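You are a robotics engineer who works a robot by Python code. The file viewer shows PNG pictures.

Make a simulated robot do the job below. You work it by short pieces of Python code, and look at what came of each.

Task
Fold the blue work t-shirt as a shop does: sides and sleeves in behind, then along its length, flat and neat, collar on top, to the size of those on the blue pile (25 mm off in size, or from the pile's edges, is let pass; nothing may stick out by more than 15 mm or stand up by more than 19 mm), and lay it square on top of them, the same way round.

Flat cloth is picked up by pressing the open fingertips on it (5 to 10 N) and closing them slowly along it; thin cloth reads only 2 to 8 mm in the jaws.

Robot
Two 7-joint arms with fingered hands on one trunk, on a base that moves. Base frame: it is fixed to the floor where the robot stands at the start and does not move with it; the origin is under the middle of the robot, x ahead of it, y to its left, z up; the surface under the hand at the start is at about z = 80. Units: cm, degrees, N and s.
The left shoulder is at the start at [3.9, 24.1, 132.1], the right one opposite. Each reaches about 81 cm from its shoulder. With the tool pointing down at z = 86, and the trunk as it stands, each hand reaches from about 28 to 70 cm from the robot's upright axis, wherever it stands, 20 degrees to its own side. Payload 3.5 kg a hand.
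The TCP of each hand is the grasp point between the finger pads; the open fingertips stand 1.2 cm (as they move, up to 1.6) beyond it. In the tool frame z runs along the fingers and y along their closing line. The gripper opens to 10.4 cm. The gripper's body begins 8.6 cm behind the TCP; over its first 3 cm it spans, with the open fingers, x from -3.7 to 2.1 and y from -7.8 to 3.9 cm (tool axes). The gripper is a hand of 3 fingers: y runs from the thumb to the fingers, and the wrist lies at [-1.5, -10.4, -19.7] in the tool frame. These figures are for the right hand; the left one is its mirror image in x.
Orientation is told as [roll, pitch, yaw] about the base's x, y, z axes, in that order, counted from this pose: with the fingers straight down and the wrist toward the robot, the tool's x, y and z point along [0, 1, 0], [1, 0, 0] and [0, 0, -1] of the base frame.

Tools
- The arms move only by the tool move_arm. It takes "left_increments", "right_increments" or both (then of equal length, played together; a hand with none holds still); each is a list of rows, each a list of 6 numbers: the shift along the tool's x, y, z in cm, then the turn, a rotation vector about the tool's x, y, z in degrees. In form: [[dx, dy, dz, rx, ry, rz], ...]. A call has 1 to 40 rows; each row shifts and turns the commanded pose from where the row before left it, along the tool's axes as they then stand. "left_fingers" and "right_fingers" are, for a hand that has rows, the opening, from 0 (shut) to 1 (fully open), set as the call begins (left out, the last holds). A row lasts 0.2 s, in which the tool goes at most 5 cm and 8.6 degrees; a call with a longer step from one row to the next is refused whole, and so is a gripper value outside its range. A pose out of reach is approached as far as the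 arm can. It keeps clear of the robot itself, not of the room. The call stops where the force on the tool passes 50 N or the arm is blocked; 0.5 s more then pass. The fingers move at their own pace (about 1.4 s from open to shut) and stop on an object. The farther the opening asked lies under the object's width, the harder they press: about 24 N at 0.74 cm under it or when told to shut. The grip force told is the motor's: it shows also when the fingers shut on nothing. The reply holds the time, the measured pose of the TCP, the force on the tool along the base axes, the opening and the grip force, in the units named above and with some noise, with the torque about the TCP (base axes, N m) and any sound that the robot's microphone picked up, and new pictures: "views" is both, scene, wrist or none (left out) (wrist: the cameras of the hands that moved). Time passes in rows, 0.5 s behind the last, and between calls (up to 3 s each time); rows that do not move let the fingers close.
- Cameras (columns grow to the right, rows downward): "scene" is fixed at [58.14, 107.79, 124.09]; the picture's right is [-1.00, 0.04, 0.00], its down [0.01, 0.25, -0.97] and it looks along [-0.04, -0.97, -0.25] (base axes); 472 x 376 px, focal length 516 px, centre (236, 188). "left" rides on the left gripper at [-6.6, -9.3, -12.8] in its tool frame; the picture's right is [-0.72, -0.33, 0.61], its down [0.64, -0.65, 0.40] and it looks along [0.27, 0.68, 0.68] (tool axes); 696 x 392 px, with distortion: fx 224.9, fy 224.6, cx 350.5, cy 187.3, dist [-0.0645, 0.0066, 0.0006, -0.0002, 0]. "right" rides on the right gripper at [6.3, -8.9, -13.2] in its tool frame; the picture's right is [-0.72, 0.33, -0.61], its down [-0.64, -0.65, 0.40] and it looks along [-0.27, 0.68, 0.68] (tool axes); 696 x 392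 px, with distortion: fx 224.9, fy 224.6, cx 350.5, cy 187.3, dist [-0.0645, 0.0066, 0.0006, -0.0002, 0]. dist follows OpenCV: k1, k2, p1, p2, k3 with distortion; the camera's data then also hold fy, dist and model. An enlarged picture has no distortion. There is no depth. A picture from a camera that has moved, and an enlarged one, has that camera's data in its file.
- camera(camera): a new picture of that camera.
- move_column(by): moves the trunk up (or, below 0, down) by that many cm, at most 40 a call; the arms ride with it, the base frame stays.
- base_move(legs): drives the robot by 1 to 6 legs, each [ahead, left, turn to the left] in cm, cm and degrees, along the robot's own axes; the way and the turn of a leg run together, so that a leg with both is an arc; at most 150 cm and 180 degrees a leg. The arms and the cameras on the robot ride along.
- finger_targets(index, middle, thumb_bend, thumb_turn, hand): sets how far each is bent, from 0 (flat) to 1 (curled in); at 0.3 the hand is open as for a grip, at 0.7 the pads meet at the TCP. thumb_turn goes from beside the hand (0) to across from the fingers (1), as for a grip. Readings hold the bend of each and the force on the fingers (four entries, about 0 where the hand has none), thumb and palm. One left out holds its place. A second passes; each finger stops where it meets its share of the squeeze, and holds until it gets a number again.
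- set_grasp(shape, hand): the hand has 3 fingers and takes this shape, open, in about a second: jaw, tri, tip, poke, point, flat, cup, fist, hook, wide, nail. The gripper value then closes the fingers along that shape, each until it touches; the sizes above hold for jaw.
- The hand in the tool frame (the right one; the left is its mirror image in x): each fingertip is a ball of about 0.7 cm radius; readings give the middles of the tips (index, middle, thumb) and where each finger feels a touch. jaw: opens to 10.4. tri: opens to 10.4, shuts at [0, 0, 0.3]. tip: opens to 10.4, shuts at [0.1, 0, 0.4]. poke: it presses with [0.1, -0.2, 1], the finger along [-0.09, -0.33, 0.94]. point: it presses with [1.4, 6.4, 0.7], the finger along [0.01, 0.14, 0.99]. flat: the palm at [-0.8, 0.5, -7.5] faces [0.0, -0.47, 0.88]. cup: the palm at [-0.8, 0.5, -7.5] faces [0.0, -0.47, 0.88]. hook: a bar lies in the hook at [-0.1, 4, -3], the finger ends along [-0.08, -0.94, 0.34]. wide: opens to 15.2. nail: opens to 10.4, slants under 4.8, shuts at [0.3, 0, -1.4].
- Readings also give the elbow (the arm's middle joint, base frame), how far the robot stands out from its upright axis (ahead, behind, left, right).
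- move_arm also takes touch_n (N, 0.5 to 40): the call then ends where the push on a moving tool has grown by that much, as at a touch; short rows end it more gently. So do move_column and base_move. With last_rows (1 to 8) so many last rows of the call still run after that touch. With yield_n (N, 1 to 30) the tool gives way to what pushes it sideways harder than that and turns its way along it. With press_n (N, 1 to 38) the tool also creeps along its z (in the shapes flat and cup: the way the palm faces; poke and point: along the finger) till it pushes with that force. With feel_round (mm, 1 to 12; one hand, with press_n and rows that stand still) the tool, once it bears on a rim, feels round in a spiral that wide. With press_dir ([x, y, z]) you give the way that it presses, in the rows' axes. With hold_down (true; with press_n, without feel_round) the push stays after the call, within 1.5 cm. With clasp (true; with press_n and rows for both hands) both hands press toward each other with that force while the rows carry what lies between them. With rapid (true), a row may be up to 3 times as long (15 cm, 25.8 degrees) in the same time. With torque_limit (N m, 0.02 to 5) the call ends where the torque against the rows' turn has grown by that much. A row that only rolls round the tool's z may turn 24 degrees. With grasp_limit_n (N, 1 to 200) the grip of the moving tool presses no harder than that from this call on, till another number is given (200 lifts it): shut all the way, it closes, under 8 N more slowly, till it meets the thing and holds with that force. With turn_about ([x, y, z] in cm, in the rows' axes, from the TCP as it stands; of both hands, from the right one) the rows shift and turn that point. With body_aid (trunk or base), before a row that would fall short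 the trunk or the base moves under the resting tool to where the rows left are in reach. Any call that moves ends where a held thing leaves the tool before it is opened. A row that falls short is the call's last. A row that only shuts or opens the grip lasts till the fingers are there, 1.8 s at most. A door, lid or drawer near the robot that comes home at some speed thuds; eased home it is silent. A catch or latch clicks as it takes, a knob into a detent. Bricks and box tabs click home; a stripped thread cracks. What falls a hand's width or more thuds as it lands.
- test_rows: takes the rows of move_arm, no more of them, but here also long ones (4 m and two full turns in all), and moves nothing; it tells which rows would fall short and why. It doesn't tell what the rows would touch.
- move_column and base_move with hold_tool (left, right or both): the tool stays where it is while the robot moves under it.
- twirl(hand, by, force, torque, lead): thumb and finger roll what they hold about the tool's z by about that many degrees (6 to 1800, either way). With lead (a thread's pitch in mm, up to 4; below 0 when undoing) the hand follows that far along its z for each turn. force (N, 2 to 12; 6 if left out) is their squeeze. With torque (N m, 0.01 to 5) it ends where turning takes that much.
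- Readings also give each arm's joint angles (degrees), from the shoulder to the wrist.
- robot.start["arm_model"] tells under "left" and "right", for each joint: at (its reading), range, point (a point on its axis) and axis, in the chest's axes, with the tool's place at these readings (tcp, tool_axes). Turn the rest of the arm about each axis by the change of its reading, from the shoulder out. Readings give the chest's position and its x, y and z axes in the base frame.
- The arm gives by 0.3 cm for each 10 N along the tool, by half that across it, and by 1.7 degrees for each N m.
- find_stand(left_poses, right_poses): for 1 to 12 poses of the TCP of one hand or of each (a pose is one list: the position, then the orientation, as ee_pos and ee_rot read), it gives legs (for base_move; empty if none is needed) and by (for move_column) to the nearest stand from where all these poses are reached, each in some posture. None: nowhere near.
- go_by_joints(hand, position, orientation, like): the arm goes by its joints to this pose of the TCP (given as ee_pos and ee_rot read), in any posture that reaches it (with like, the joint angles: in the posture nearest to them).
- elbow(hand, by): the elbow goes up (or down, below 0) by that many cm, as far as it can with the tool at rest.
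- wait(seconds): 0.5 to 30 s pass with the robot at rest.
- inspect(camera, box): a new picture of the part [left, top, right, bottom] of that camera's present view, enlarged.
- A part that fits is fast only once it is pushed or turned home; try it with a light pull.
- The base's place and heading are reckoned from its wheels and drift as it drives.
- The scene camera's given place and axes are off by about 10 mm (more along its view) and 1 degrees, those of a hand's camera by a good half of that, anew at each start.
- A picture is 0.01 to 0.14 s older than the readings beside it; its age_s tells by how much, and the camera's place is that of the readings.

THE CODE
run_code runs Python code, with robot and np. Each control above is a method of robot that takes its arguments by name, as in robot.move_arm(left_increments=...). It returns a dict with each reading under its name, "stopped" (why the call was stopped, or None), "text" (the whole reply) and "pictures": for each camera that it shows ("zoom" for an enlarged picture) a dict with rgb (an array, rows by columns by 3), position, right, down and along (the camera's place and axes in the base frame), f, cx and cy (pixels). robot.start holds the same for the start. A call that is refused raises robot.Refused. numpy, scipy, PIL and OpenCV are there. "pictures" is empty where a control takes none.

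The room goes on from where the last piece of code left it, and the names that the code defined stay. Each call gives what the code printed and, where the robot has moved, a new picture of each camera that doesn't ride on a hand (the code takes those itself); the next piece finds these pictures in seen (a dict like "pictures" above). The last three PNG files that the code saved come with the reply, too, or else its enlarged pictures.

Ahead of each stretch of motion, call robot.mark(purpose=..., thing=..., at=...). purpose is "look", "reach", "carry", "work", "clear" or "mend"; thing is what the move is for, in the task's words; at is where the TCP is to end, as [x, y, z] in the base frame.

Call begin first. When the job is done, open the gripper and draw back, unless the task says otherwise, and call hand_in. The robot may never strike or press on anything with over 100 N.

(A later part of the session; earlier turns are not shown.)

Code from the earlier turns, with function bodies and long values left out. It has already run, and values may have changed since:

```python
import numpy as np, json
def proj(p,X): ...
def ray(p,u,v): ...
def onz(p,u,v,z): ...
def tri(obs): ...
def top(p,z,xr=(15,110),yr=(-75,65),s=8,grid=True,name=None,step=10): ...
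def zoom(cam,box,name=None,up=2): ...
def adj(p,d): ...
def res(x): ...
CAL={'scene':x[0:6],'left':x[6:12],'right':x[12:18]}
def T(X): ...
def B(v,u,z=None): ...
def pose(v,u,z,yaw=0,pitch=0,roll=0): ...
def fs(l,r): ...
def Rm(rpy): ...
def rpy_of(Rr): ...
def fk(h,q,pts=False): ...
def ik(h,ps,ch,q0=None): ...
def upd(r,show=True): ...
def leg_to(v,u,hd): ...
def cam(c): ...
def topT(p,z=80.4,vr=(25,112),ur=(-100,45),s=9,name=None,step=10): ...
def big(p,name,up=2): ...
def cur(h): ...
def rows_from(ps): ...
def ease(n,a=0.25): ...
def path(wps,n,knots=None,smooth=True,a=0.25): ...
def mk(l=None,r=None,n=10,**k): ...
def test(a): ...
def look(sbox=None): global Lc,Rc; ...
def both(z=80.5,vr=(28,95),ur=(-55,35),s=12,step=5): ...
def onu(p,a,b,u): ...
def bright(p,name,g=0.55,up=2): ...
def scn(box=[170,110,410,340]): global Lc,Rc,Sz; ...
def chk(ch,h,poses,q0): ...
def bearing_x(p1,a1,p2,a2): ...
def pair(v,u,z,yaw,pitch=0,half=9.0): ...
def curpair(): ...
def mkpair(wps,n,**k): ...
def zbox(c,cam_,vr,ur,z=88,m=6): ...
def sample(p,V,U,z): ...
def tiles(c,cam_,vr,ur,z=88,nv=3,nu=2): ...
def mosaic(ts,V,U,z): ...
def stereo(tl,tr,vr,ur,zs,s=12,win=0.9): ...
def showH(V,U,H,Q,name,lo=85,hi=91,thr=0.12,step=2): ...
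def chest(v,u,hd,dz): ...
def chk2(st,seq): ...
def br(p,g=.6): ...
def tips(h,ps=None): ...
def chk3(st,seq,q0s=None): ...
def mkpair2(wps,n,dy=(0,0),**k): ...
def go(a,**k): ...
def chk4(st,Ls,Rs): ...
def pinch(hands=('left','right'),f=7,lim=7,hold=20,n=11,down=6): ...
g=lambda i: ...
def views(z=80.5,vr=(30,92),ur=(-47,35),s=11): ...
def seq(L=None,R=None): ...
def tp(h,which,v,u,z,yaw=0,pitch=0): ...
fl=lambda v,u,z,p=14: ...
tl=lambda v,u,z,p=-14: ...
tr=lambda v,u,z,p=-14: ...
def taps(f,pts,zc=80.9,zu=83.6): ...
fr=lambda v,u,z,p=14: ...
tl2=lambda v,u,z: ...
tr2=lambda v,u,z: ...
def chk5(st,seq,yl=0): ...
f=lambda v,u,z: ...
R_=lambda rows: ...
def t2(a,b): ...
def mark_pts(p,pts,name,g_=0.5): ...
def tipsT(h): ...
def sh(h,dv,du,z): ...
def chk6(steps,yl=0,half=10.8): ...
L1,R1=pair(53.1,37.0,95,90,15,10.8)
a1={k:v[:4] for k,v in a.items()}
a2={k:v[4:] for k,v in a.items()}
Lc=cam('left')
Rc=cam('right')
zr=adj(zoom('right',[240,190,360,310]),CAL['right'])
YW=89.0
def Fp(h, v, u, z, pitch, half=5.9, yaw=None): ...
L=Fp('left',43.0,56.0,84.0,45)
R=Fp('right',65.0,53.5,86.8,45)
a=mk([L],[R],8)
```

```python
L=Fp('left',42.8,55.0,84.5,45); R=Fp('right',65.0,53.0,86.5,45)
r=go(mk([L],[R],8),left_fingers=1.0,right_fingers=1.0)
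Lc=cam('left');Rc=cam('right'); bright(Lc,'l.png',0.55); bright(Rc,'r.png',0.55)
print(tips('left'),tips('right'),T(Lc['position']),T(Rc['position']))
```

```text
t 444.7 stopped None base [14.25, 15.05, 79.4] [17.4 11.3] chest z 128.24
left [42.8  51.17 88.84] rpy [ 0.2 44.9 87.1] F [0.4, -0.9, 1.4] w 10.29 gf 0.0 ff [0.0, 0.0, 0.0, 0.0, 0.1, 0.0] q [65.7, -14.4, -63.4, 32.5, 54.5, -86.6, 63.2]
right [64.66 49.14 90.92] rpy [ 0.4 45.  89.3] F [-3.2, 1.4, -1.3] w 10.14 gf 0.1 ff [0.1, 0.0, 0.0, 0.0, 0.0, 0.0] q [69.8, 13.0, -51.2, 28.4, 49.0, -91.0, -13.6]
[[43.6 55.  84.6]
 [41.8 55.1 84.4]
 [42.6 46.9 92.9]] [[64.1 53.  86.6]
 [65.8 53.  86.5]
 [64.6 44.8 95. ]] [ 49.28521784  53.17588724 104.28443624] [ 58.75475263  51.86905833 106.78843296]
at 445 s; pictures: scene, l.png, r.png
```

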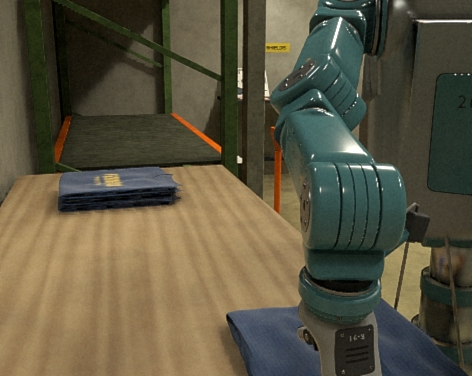

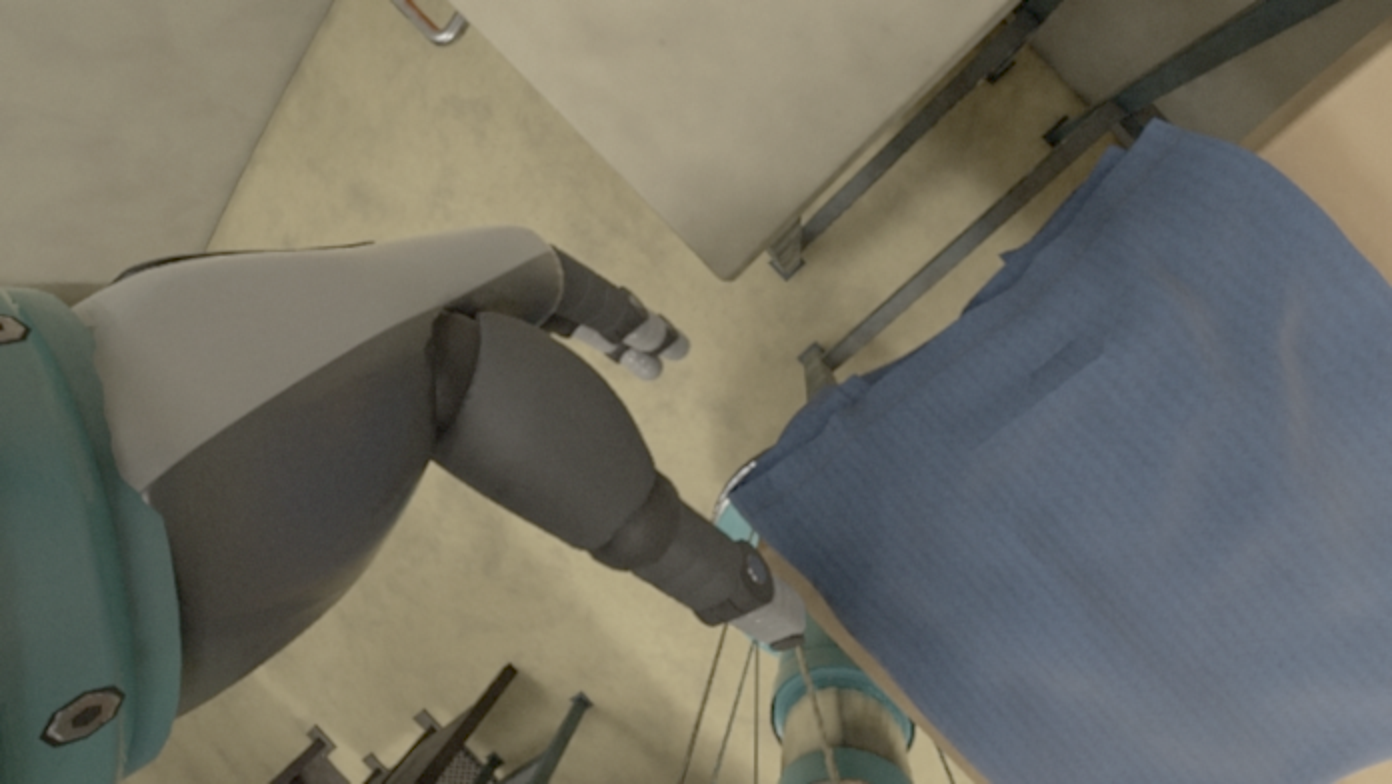

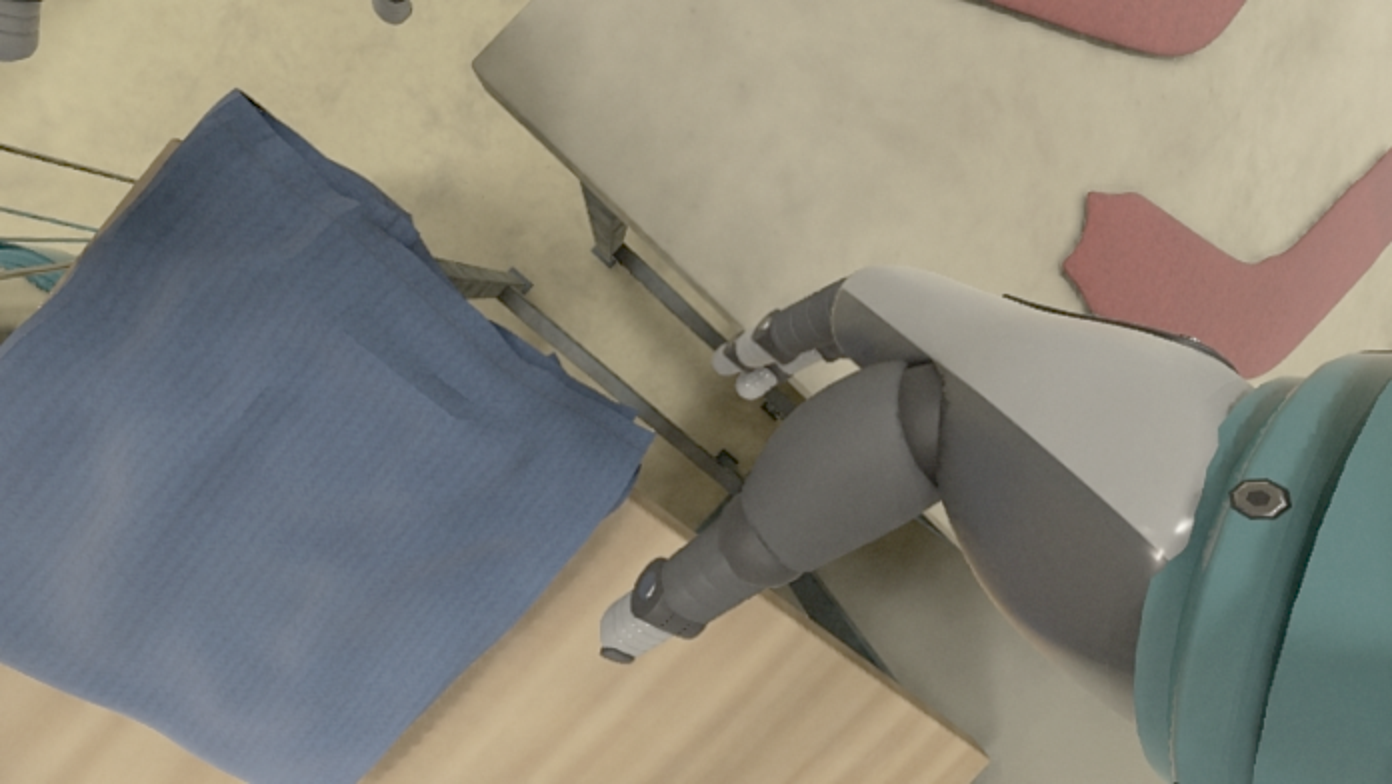

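```python
print('far tip',t2((1001,255),(555,354)))
print('near flap',t2((858,376),(411,216)))
print('near hem',t2((730,494),(237,89)),'far hem',t2((1153,119),(654,433)),t2((1113,147),(633,409)))
for px in [(1260,152),(1385,45)]: print('end L',T(onz(Lc,px[0]/2,px[1]/2,80.1)).round(1))
for px in [(178,143),(632,503),(985,765)]: print('end R',T(onz(Rc,px[0]/2,px[1]/2,80.1)).round(1))
zl=adj(zoom('left',[350,150,500,280]),CAL['left']); bright(zl,'l.png',0.45,2)
zl2=adj(zoom('left',[470,45,640,170]),CAL['left']); bright(zl2,'a.png',0.45,2)
zr=adj(zoom('right',[230,140,350,270]),CAL['right']); bright(zr,'r.png',0.45,2)
```

```text
far tip (array([58.7, 46.7, 76.5]), [[0.2, 0.2], [0.2, -0.2]])
near flap (array([48.7, 48.2, 81. ]), [[-0.9, -1.5], [-1.5, 0.9]])
near hem (array([39.3, 47.8, 81.4]), [[0.1, 0.1], [0.1, -0.1]]) far hem (array([66.4, 47.4, 79.9]), [[0.8, 1.0], [0.7, -0.6]]) (array([64.4, 47.7, 79.9]), [[0.6, 0.7], [0.5, -0.5]])
end L [68.5 43.2 80.1]
end L [74.6 43.2 80.1]
end R [37.8 43.6 80.1]
end R [68.2 43.  80.1]
end R [113.2  41.5  80.1]
at 445 s; pictures: l.png, a.png, r.png
```

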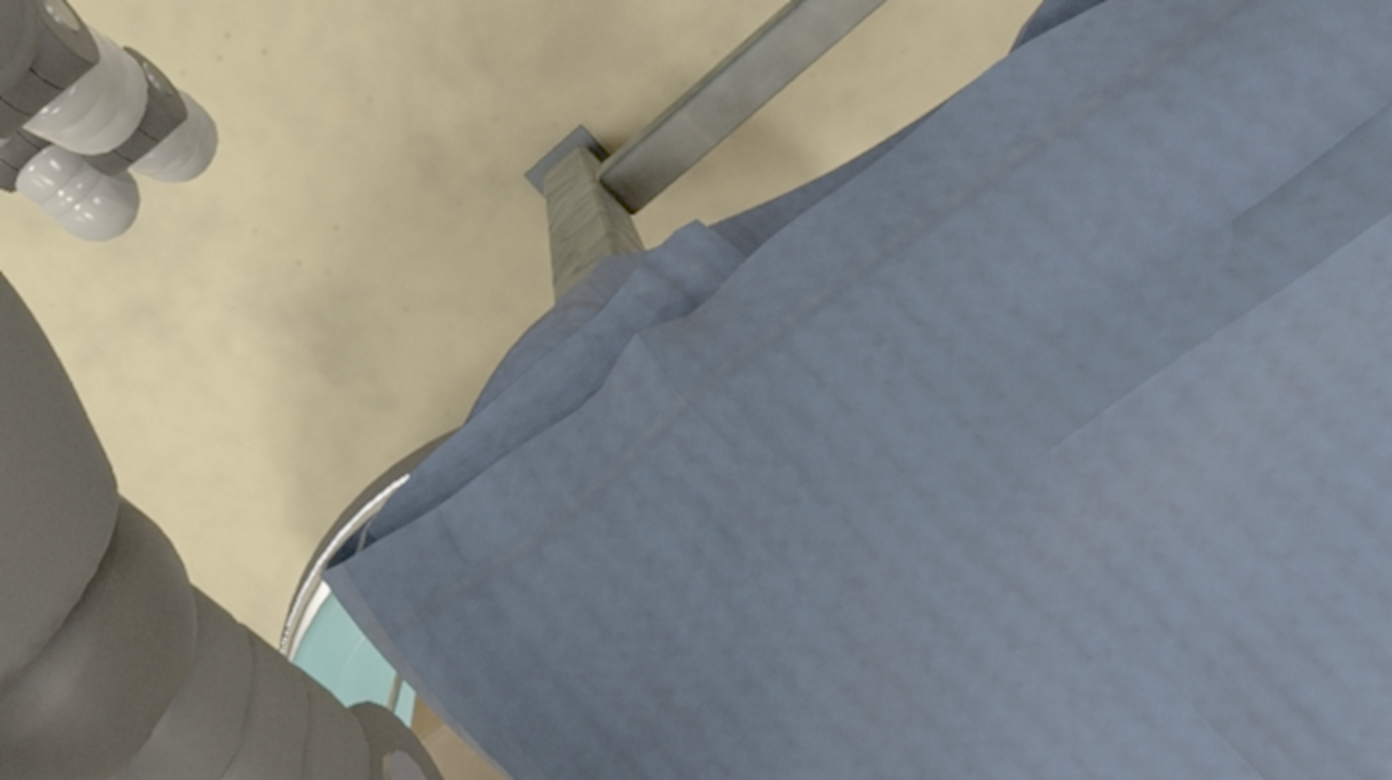

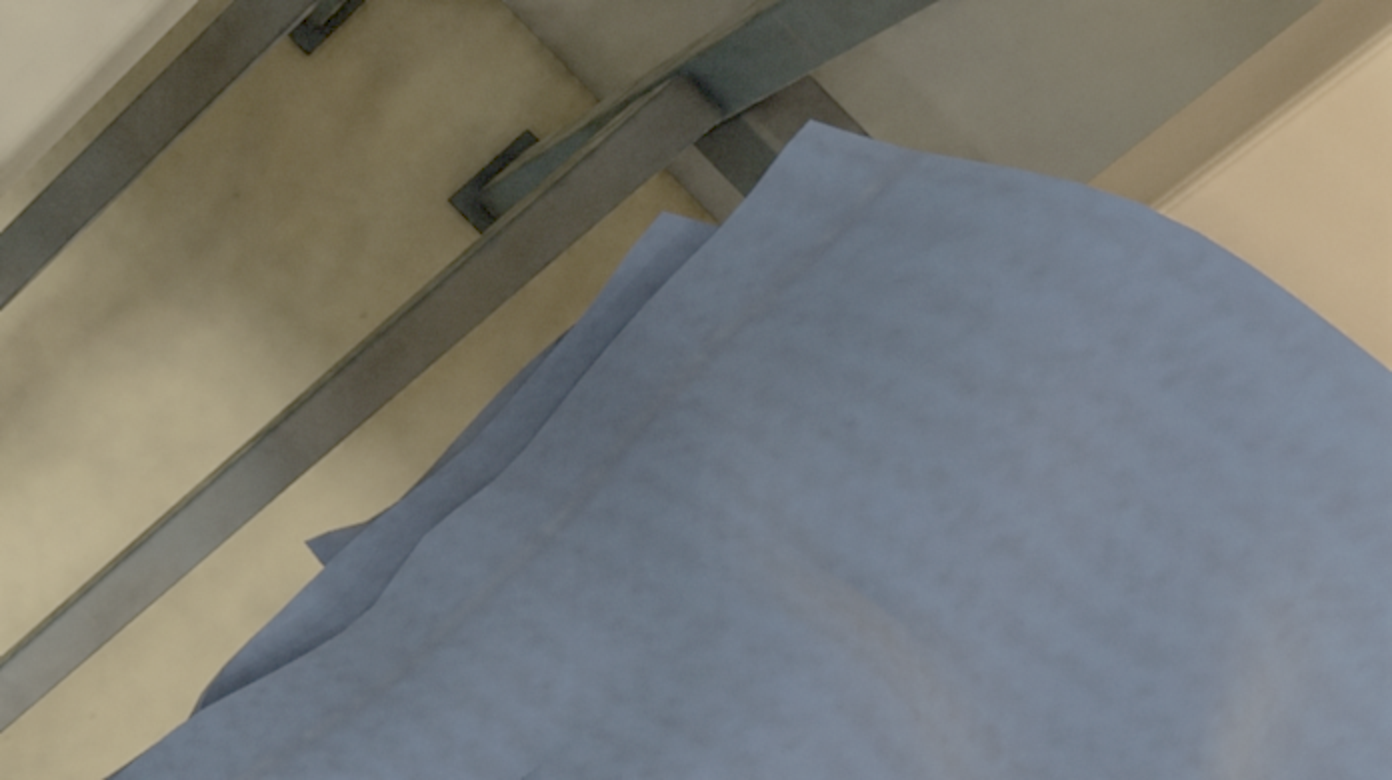

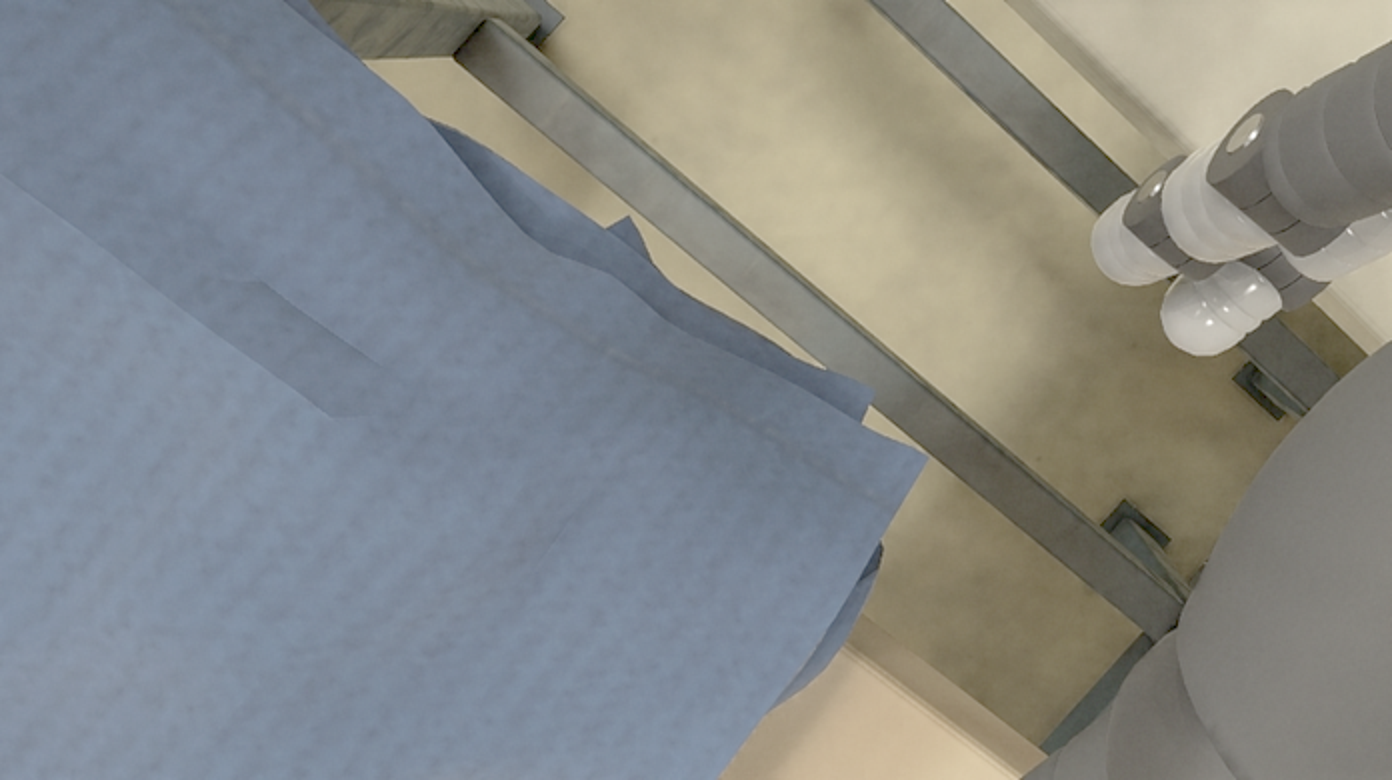

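```python
print(T(onz(zr,880/2,545/2,79.2)).round(1),T(onz(zr,880/2,545/2,78.5)).round(1))
E={'left':43.5,'right':43.1}; VV={'left':43.1,'right':65.1}
def FF(h,out,z,pitch=45,half=5.9,dv=0): return Fp(h,VV[h]+dv,E[h]+out,z,pitch,half)
W=[(6.3,84.0),(6.1,79.5),(5.3,76.2),(3.6,75.3),(1.25,75.3)]
a=mk([FF('left',*w) for w in [(7.3,81.5)]+W[1:]],[FF('right',*w) for w in W],18)
robot.mark(purpose='reach',thing='the overhanging shoulders of the folded blue t-shirt',at=FF('right',1.25,75.3)[:3])
r=go(a)
Lc=cam('left');Rc=cam('right'); bright(Lc,'l.png',0.55); bright(Rc,'r.png',0.55)
print(tips('left'),tips('right'))
```

```text
[67.2 45.  79.2] [67.4 44.8 78.5]
t 449.4 stopped None base [14.25, 15.05, 79.4] [17.4 11.3] chest z 128.21
left [43.21 40.64 79.78] rpy [ 0.2 44.9 87. ] F [0.5, -0.4, 1.5] w 10.29 gf 0.1 ff [0.0, 0.0, 0.0, 0.1, 0.0, 0.0] q [56.4, -14.1, -84.3, 42.3, 61.6, -74.9, 78.9]
right [64.83 40.38 79.72] rpy [-0.4 45.  88.7] F [-3.6, 2.3, -0.7] w 10.14 gf 0.1 ff [0.0, 0.0, 0.0, 0.0, 0.0, 0.0] q [49.0, 25.6, -49.9, 51.1, 47.9, -84.5, -7.0]
[[44.  44.5 75.5]
 [42.3 44.6 75.3]
 [43.  36.3 83.8]] [[64.3 44.2 75.4]
 [66.  44.2 75.3]
 [64.7 36.1 83.8]]
at 450 s; pictures: scene, l.png, r.png
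```

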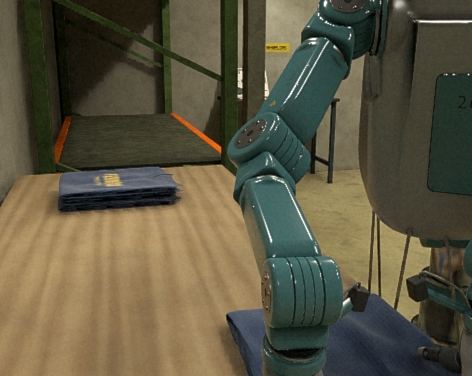

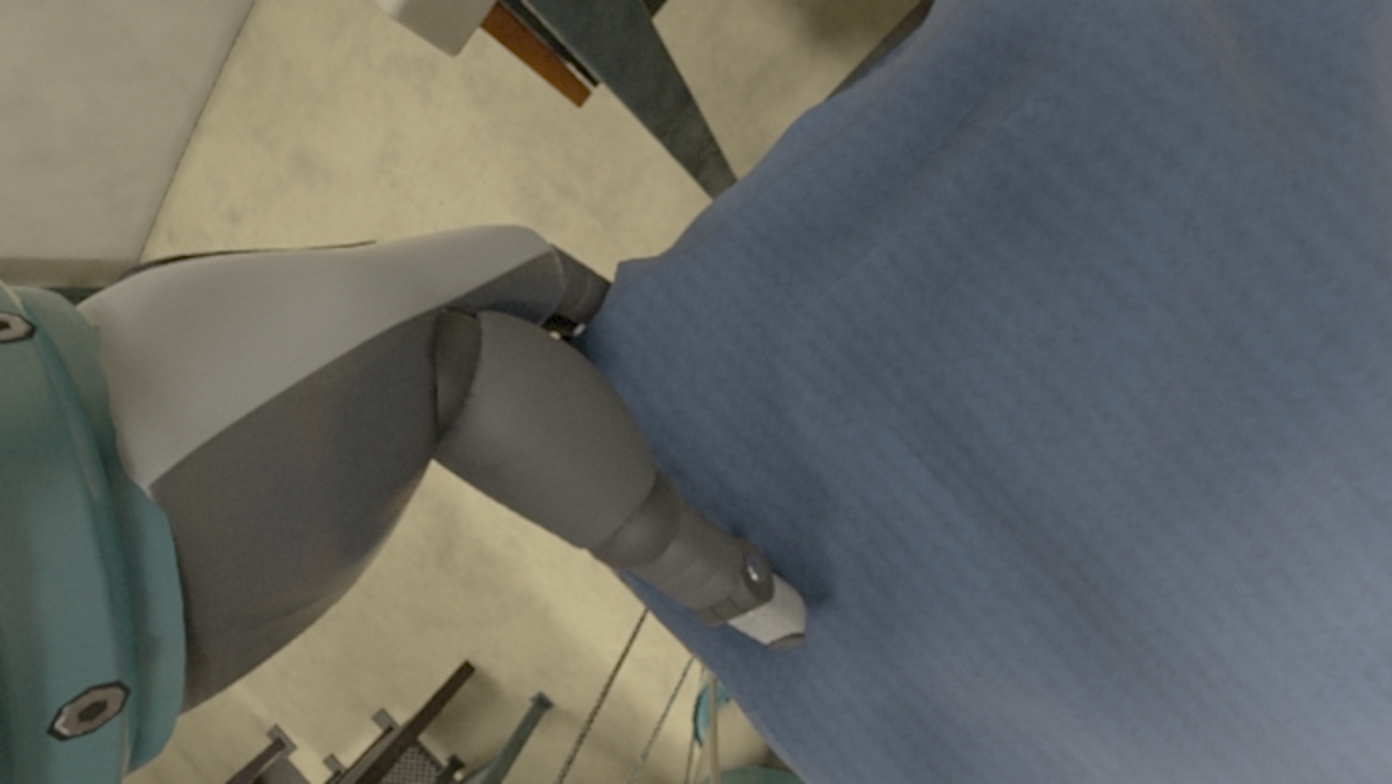

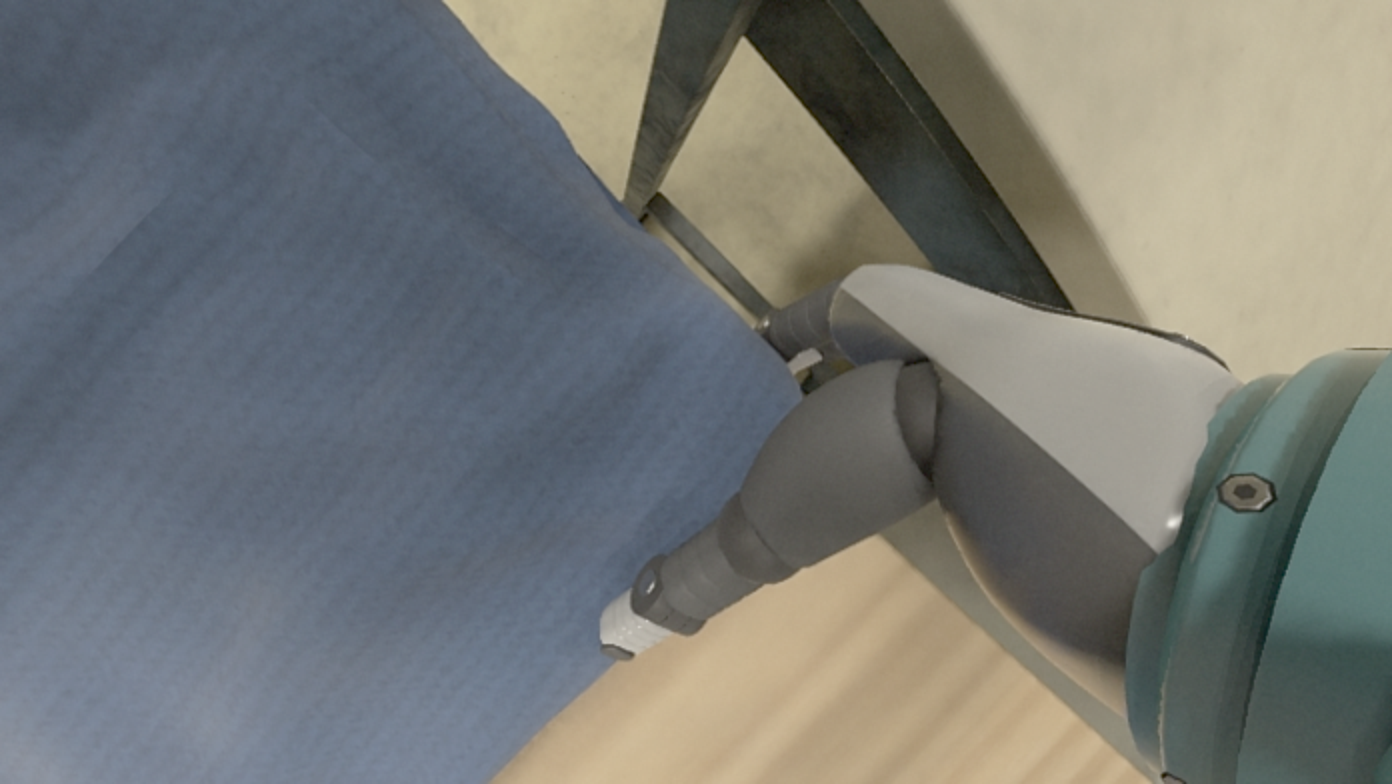

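```python
VV['right']=64.5
WL=[(1.3,76.3),(1.65,78.2),(1.7,79.8),(1.6,81.0)]
WR=[(1.2,76.0),(1.35,78.2),(1.45,79.8),(1.5,81.0)]
a=mk([FF('left',*w) for w in WL],[FF('right',*w) for w in WR],10)
r=go(a)
Lc=cam('left');Rc=cam('right'); bright(Lc,'l.png',0.55); bright(Rc,'r.png',0.55)
print(tips('left'),tips('right'))
```

```text
t 451.9 stopped None base [14.25, 15.05, 79.4] [17.4 11.3] chest z 128.3
left [43.11 41.21 85.45] rpy [-0.4 45.  86.5] F [0.5, -0.4, 1.4] w 10.29 gf 0.2 ff [0.0, 0.0, 0.0, 0.0, 0.0, 0.1] q [62.3, -8.3, -85.1, 56.8, 66.3, -80.8, 86.0]
right [64.22 40.71 85.45] rpy [-0.4 45.  88.7] F [-3.6, 2.5, -0.9] w 10.14 gf 0.0 ff [0.1, 0.0, 0.0, 0.0, 0.1, 0.1] q [50.0, 29.8, -48.1, 64.0, 49.5, -94.1, -1.8]
[[43.9 45.1 81.2]
 [42.2 45.2 81. ]
 [42.8 36.9 89.5]] [[63.7 44.6 81.1]
 [65.4 44.6 81. ]
 [64.1 36.4 89.6]]
at 452 s; pictures: scene, l.png, r.png
```

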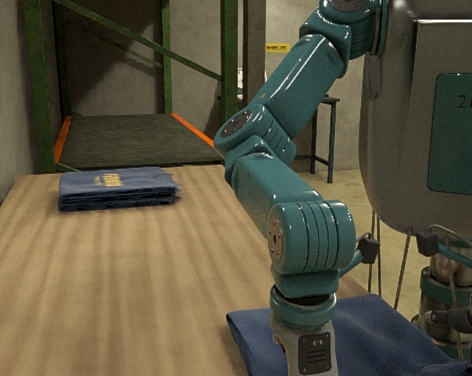

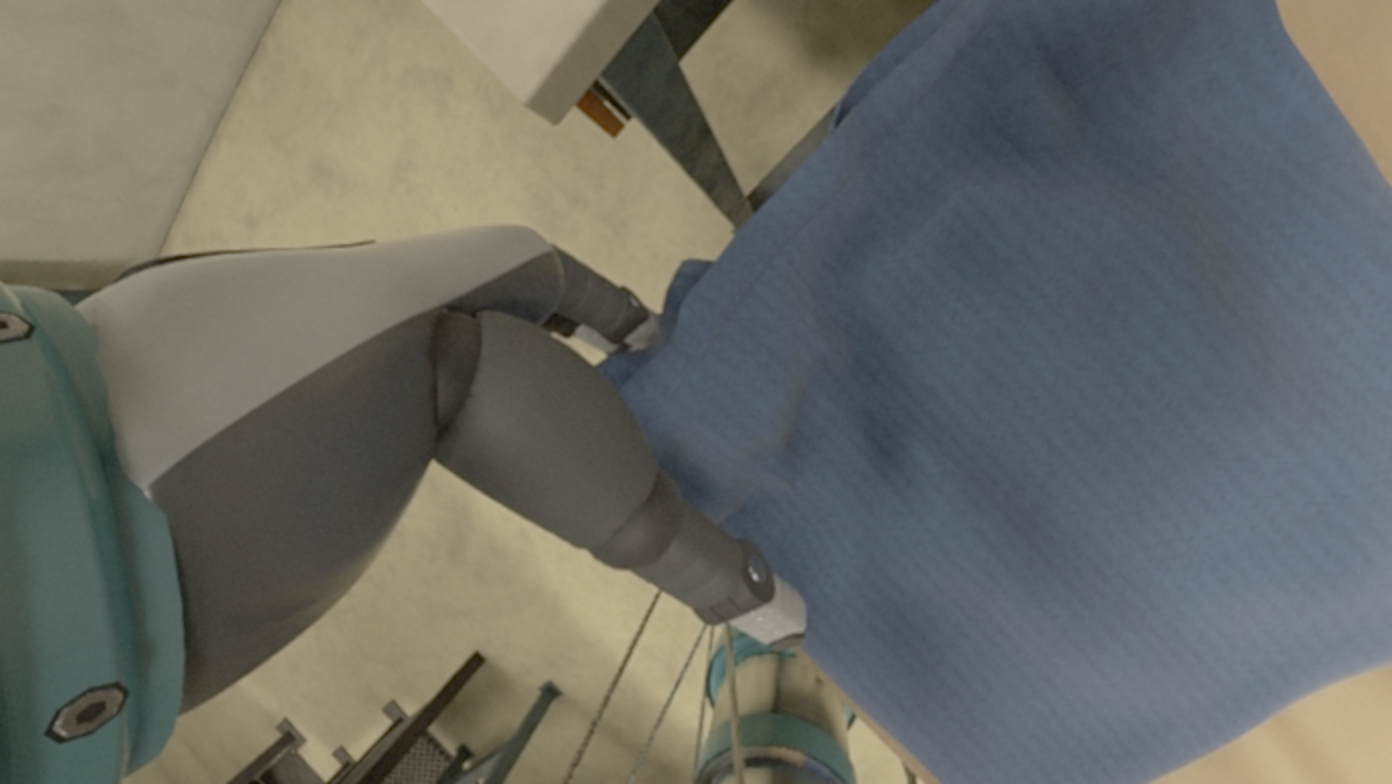

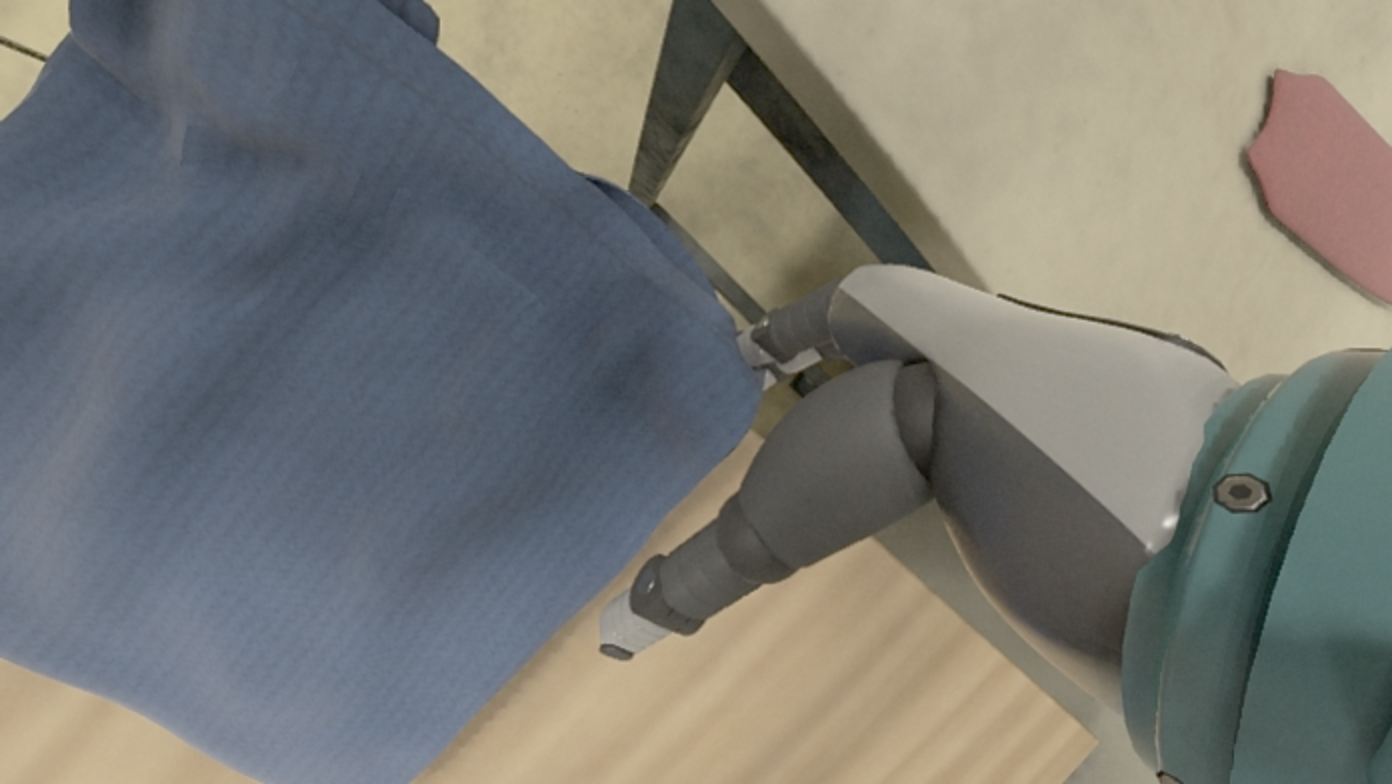

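```python
zl=adj(zoom('left',[270,100,440,290]),CAL['left']); bright(zl,'l.png',0.45,2)
zr=adj(zoom('right',[280,70,440,260]),CAL['right']); bright(zr,'r.png',0.45,2)
views(83.0,(30,75),(5,55),14)
import os; os.remove('b.png')
```

```text
at 452 s; pictures: l.png, r.png, a.png
```

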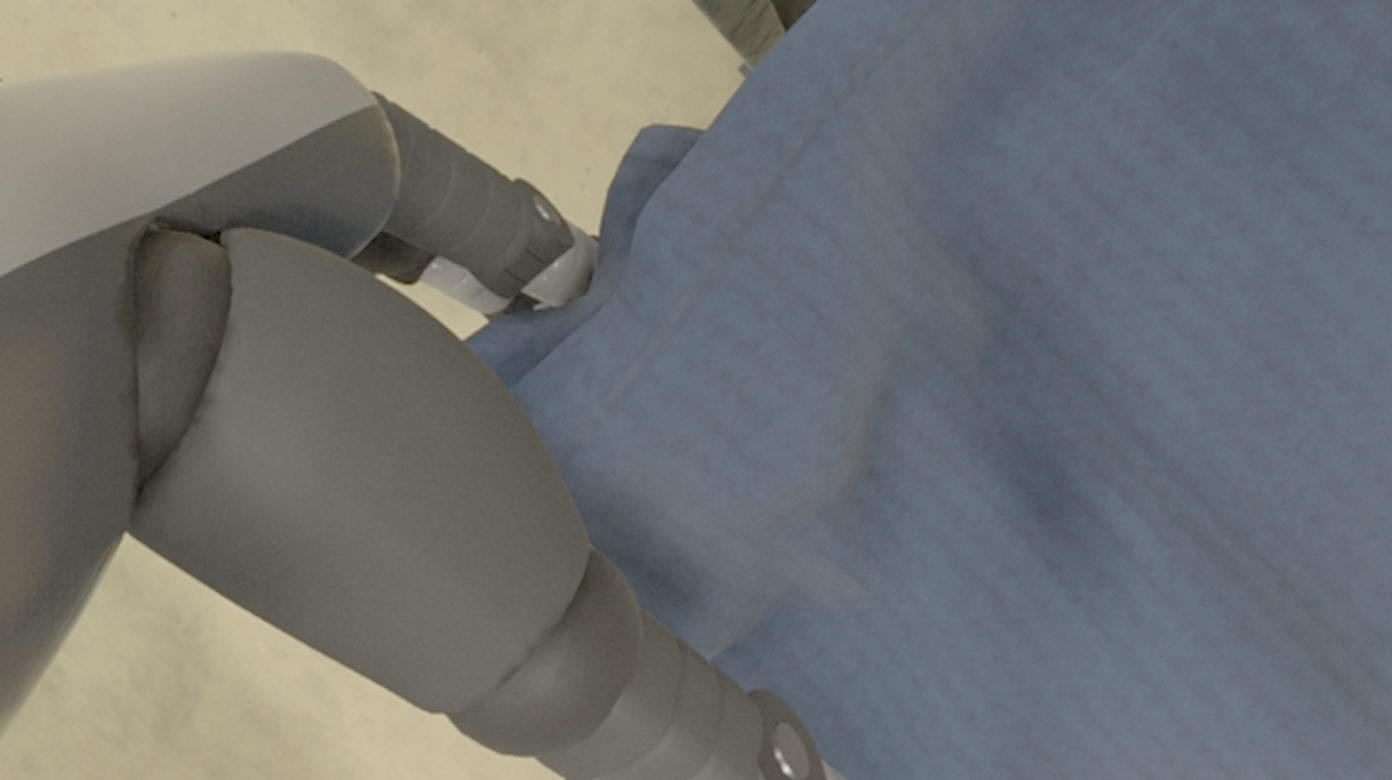

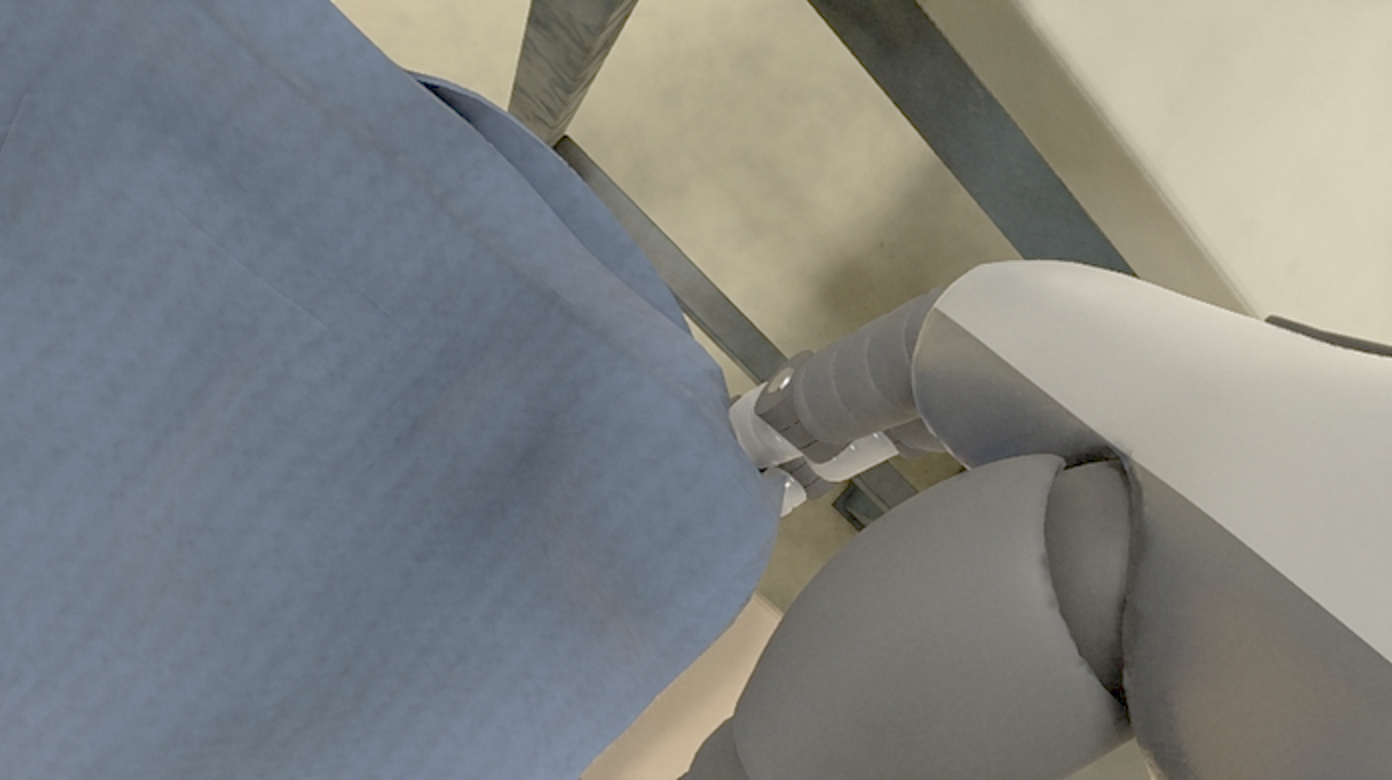

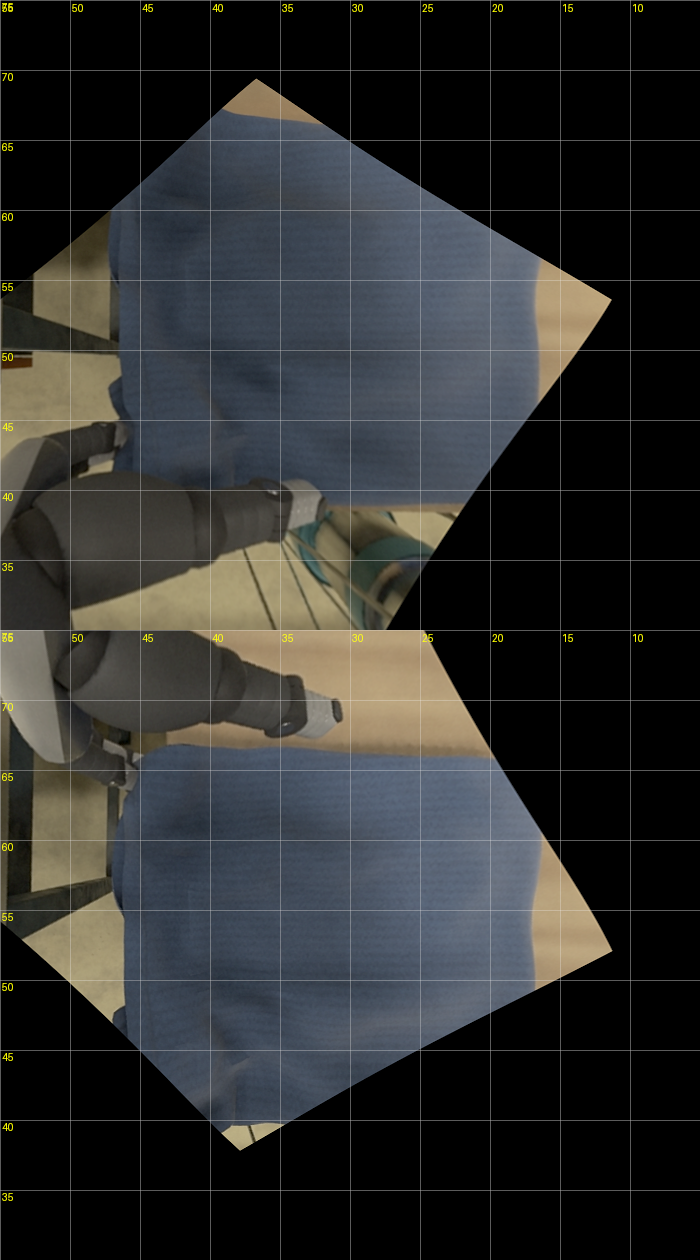

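```python
hf=lambda o:0.7+5.2*o
robot.mark(purpose='reach',thing='the overhanging shoulders of the folded blue t-shirt',at=FF('right',2.7,80.6,half=hf(0.45))[:3])
S=[(0.12,0.25),(0.35,0.5),(0.6,0.75),(0.85,0.92),(1,1)]
def mv(h,o0,z0_,o1,z1,h0,h1): return [FF(h,o0+(o1-o0)*b,z0_+(z1-z0_)*b,half=h0+(h1-h0)*a_) for a_,b in S]
a=seq(mv('left',1.6,81.0,3.0,80.6,5.9,hf(0.45)),mv('right',1.5,81.0,2.7,80.6,5.9,hf(0.45)))
r=go(a,left_fingers=0.45,right_fingers=0.45)
Lc=cam('left');Rc=cam('right')
zl=adj(zoom('left',[250,100,450,300]),CAL['left']); bright(zl,'l.png',0.45,2)
zr=adj(zoom('right',[260,90,460,290]),CAL['right']); bright(zr,'r.png',0.45,2)
print(tips('left'),tips('right'))
```

```text
t 453.8 stopped None base [14.25, 15.05, 79.4] [17.4 11.3] chest z 128.29
left [43.28 44.59 83.03] rpy [ 0.1 45.3 87.3] F [0.6, -1.1, 1.3] w 4.81 gf 0.0 ff [0.0, 0.0, 0.0, 0.0, 0.0, 0.1] q [62.0, -13.1, -83.7, 39.8, 67.3, -76.9, 74.6]
right [64.19 43.92 83.02] rpy [ 0.4 45.  89.3] F [-3.8, 1.5, -0.9] w 4.7 gf 0.0 ff [0.0, 0.1, 0.0, 0.0, 0.0, 0.1] q [55.4, 20.6, -49.6, 44.1, 47.6, -87.2, -8.7]
[[44.  46.3 80.6]
 [42.2 46.5 80.5]
 [43.2 42.  85. ]] [[63.6 45.7 80.7]
 [65.2 45.7 80.5]
 [64.2 41.5 85. ]]
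at 454 s; pictures: scene, l.png, r.png
```

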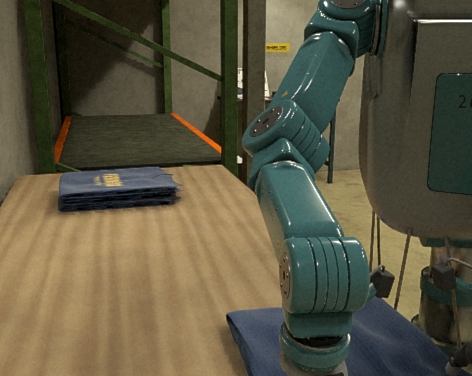

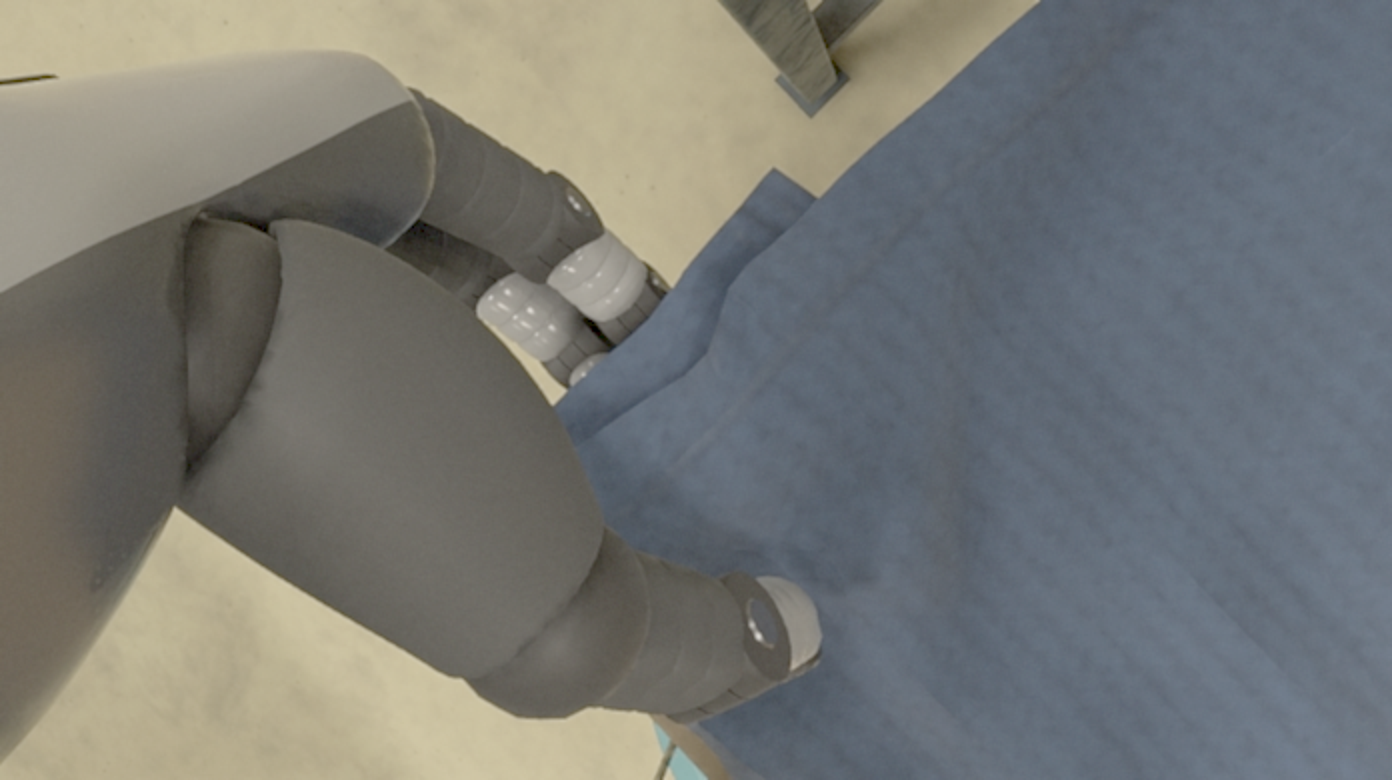

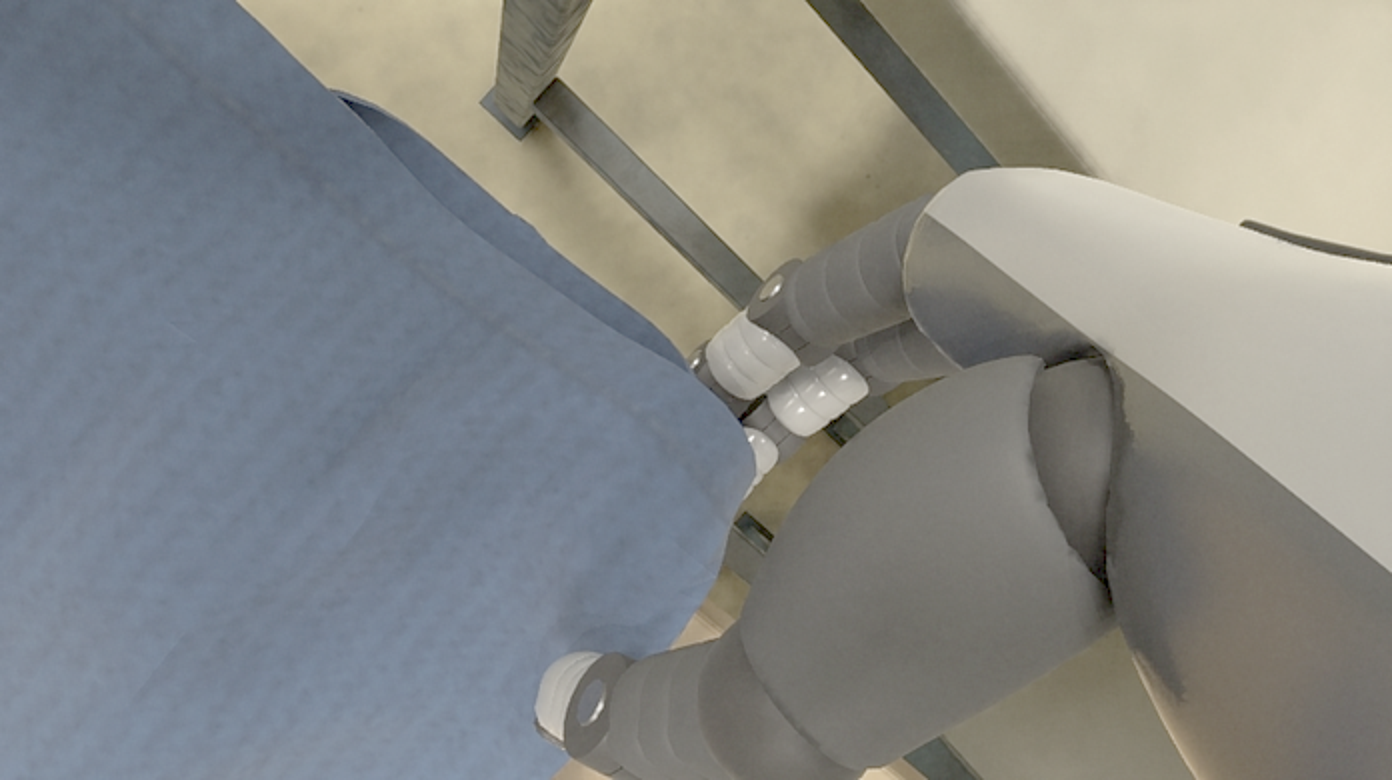

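```python
def mk2(p,h,name):
    pts=[(B(*t),c) for t,c in zip(tipsT(h),['red','red','yellow'])]
    t=tipsT(h)[0]
    pts+=[(B(t[0],t[1]+d,t[2]+1.3),'lime') for d in (0,1,2,3)]
    pts+=[(B(v,E[h],80.1),'cyan') for v in np.arange(t[0]-6,t[0]+7,2)]
    mark_pts(p,pts,name,0.45)
mk2(zl,'left','l.png'); mk2(zr,'right','r.png')
bright(Lc,'a.png',0.5)
```

```text
at 454 s; pictures: l.png, r.png, a.png
```

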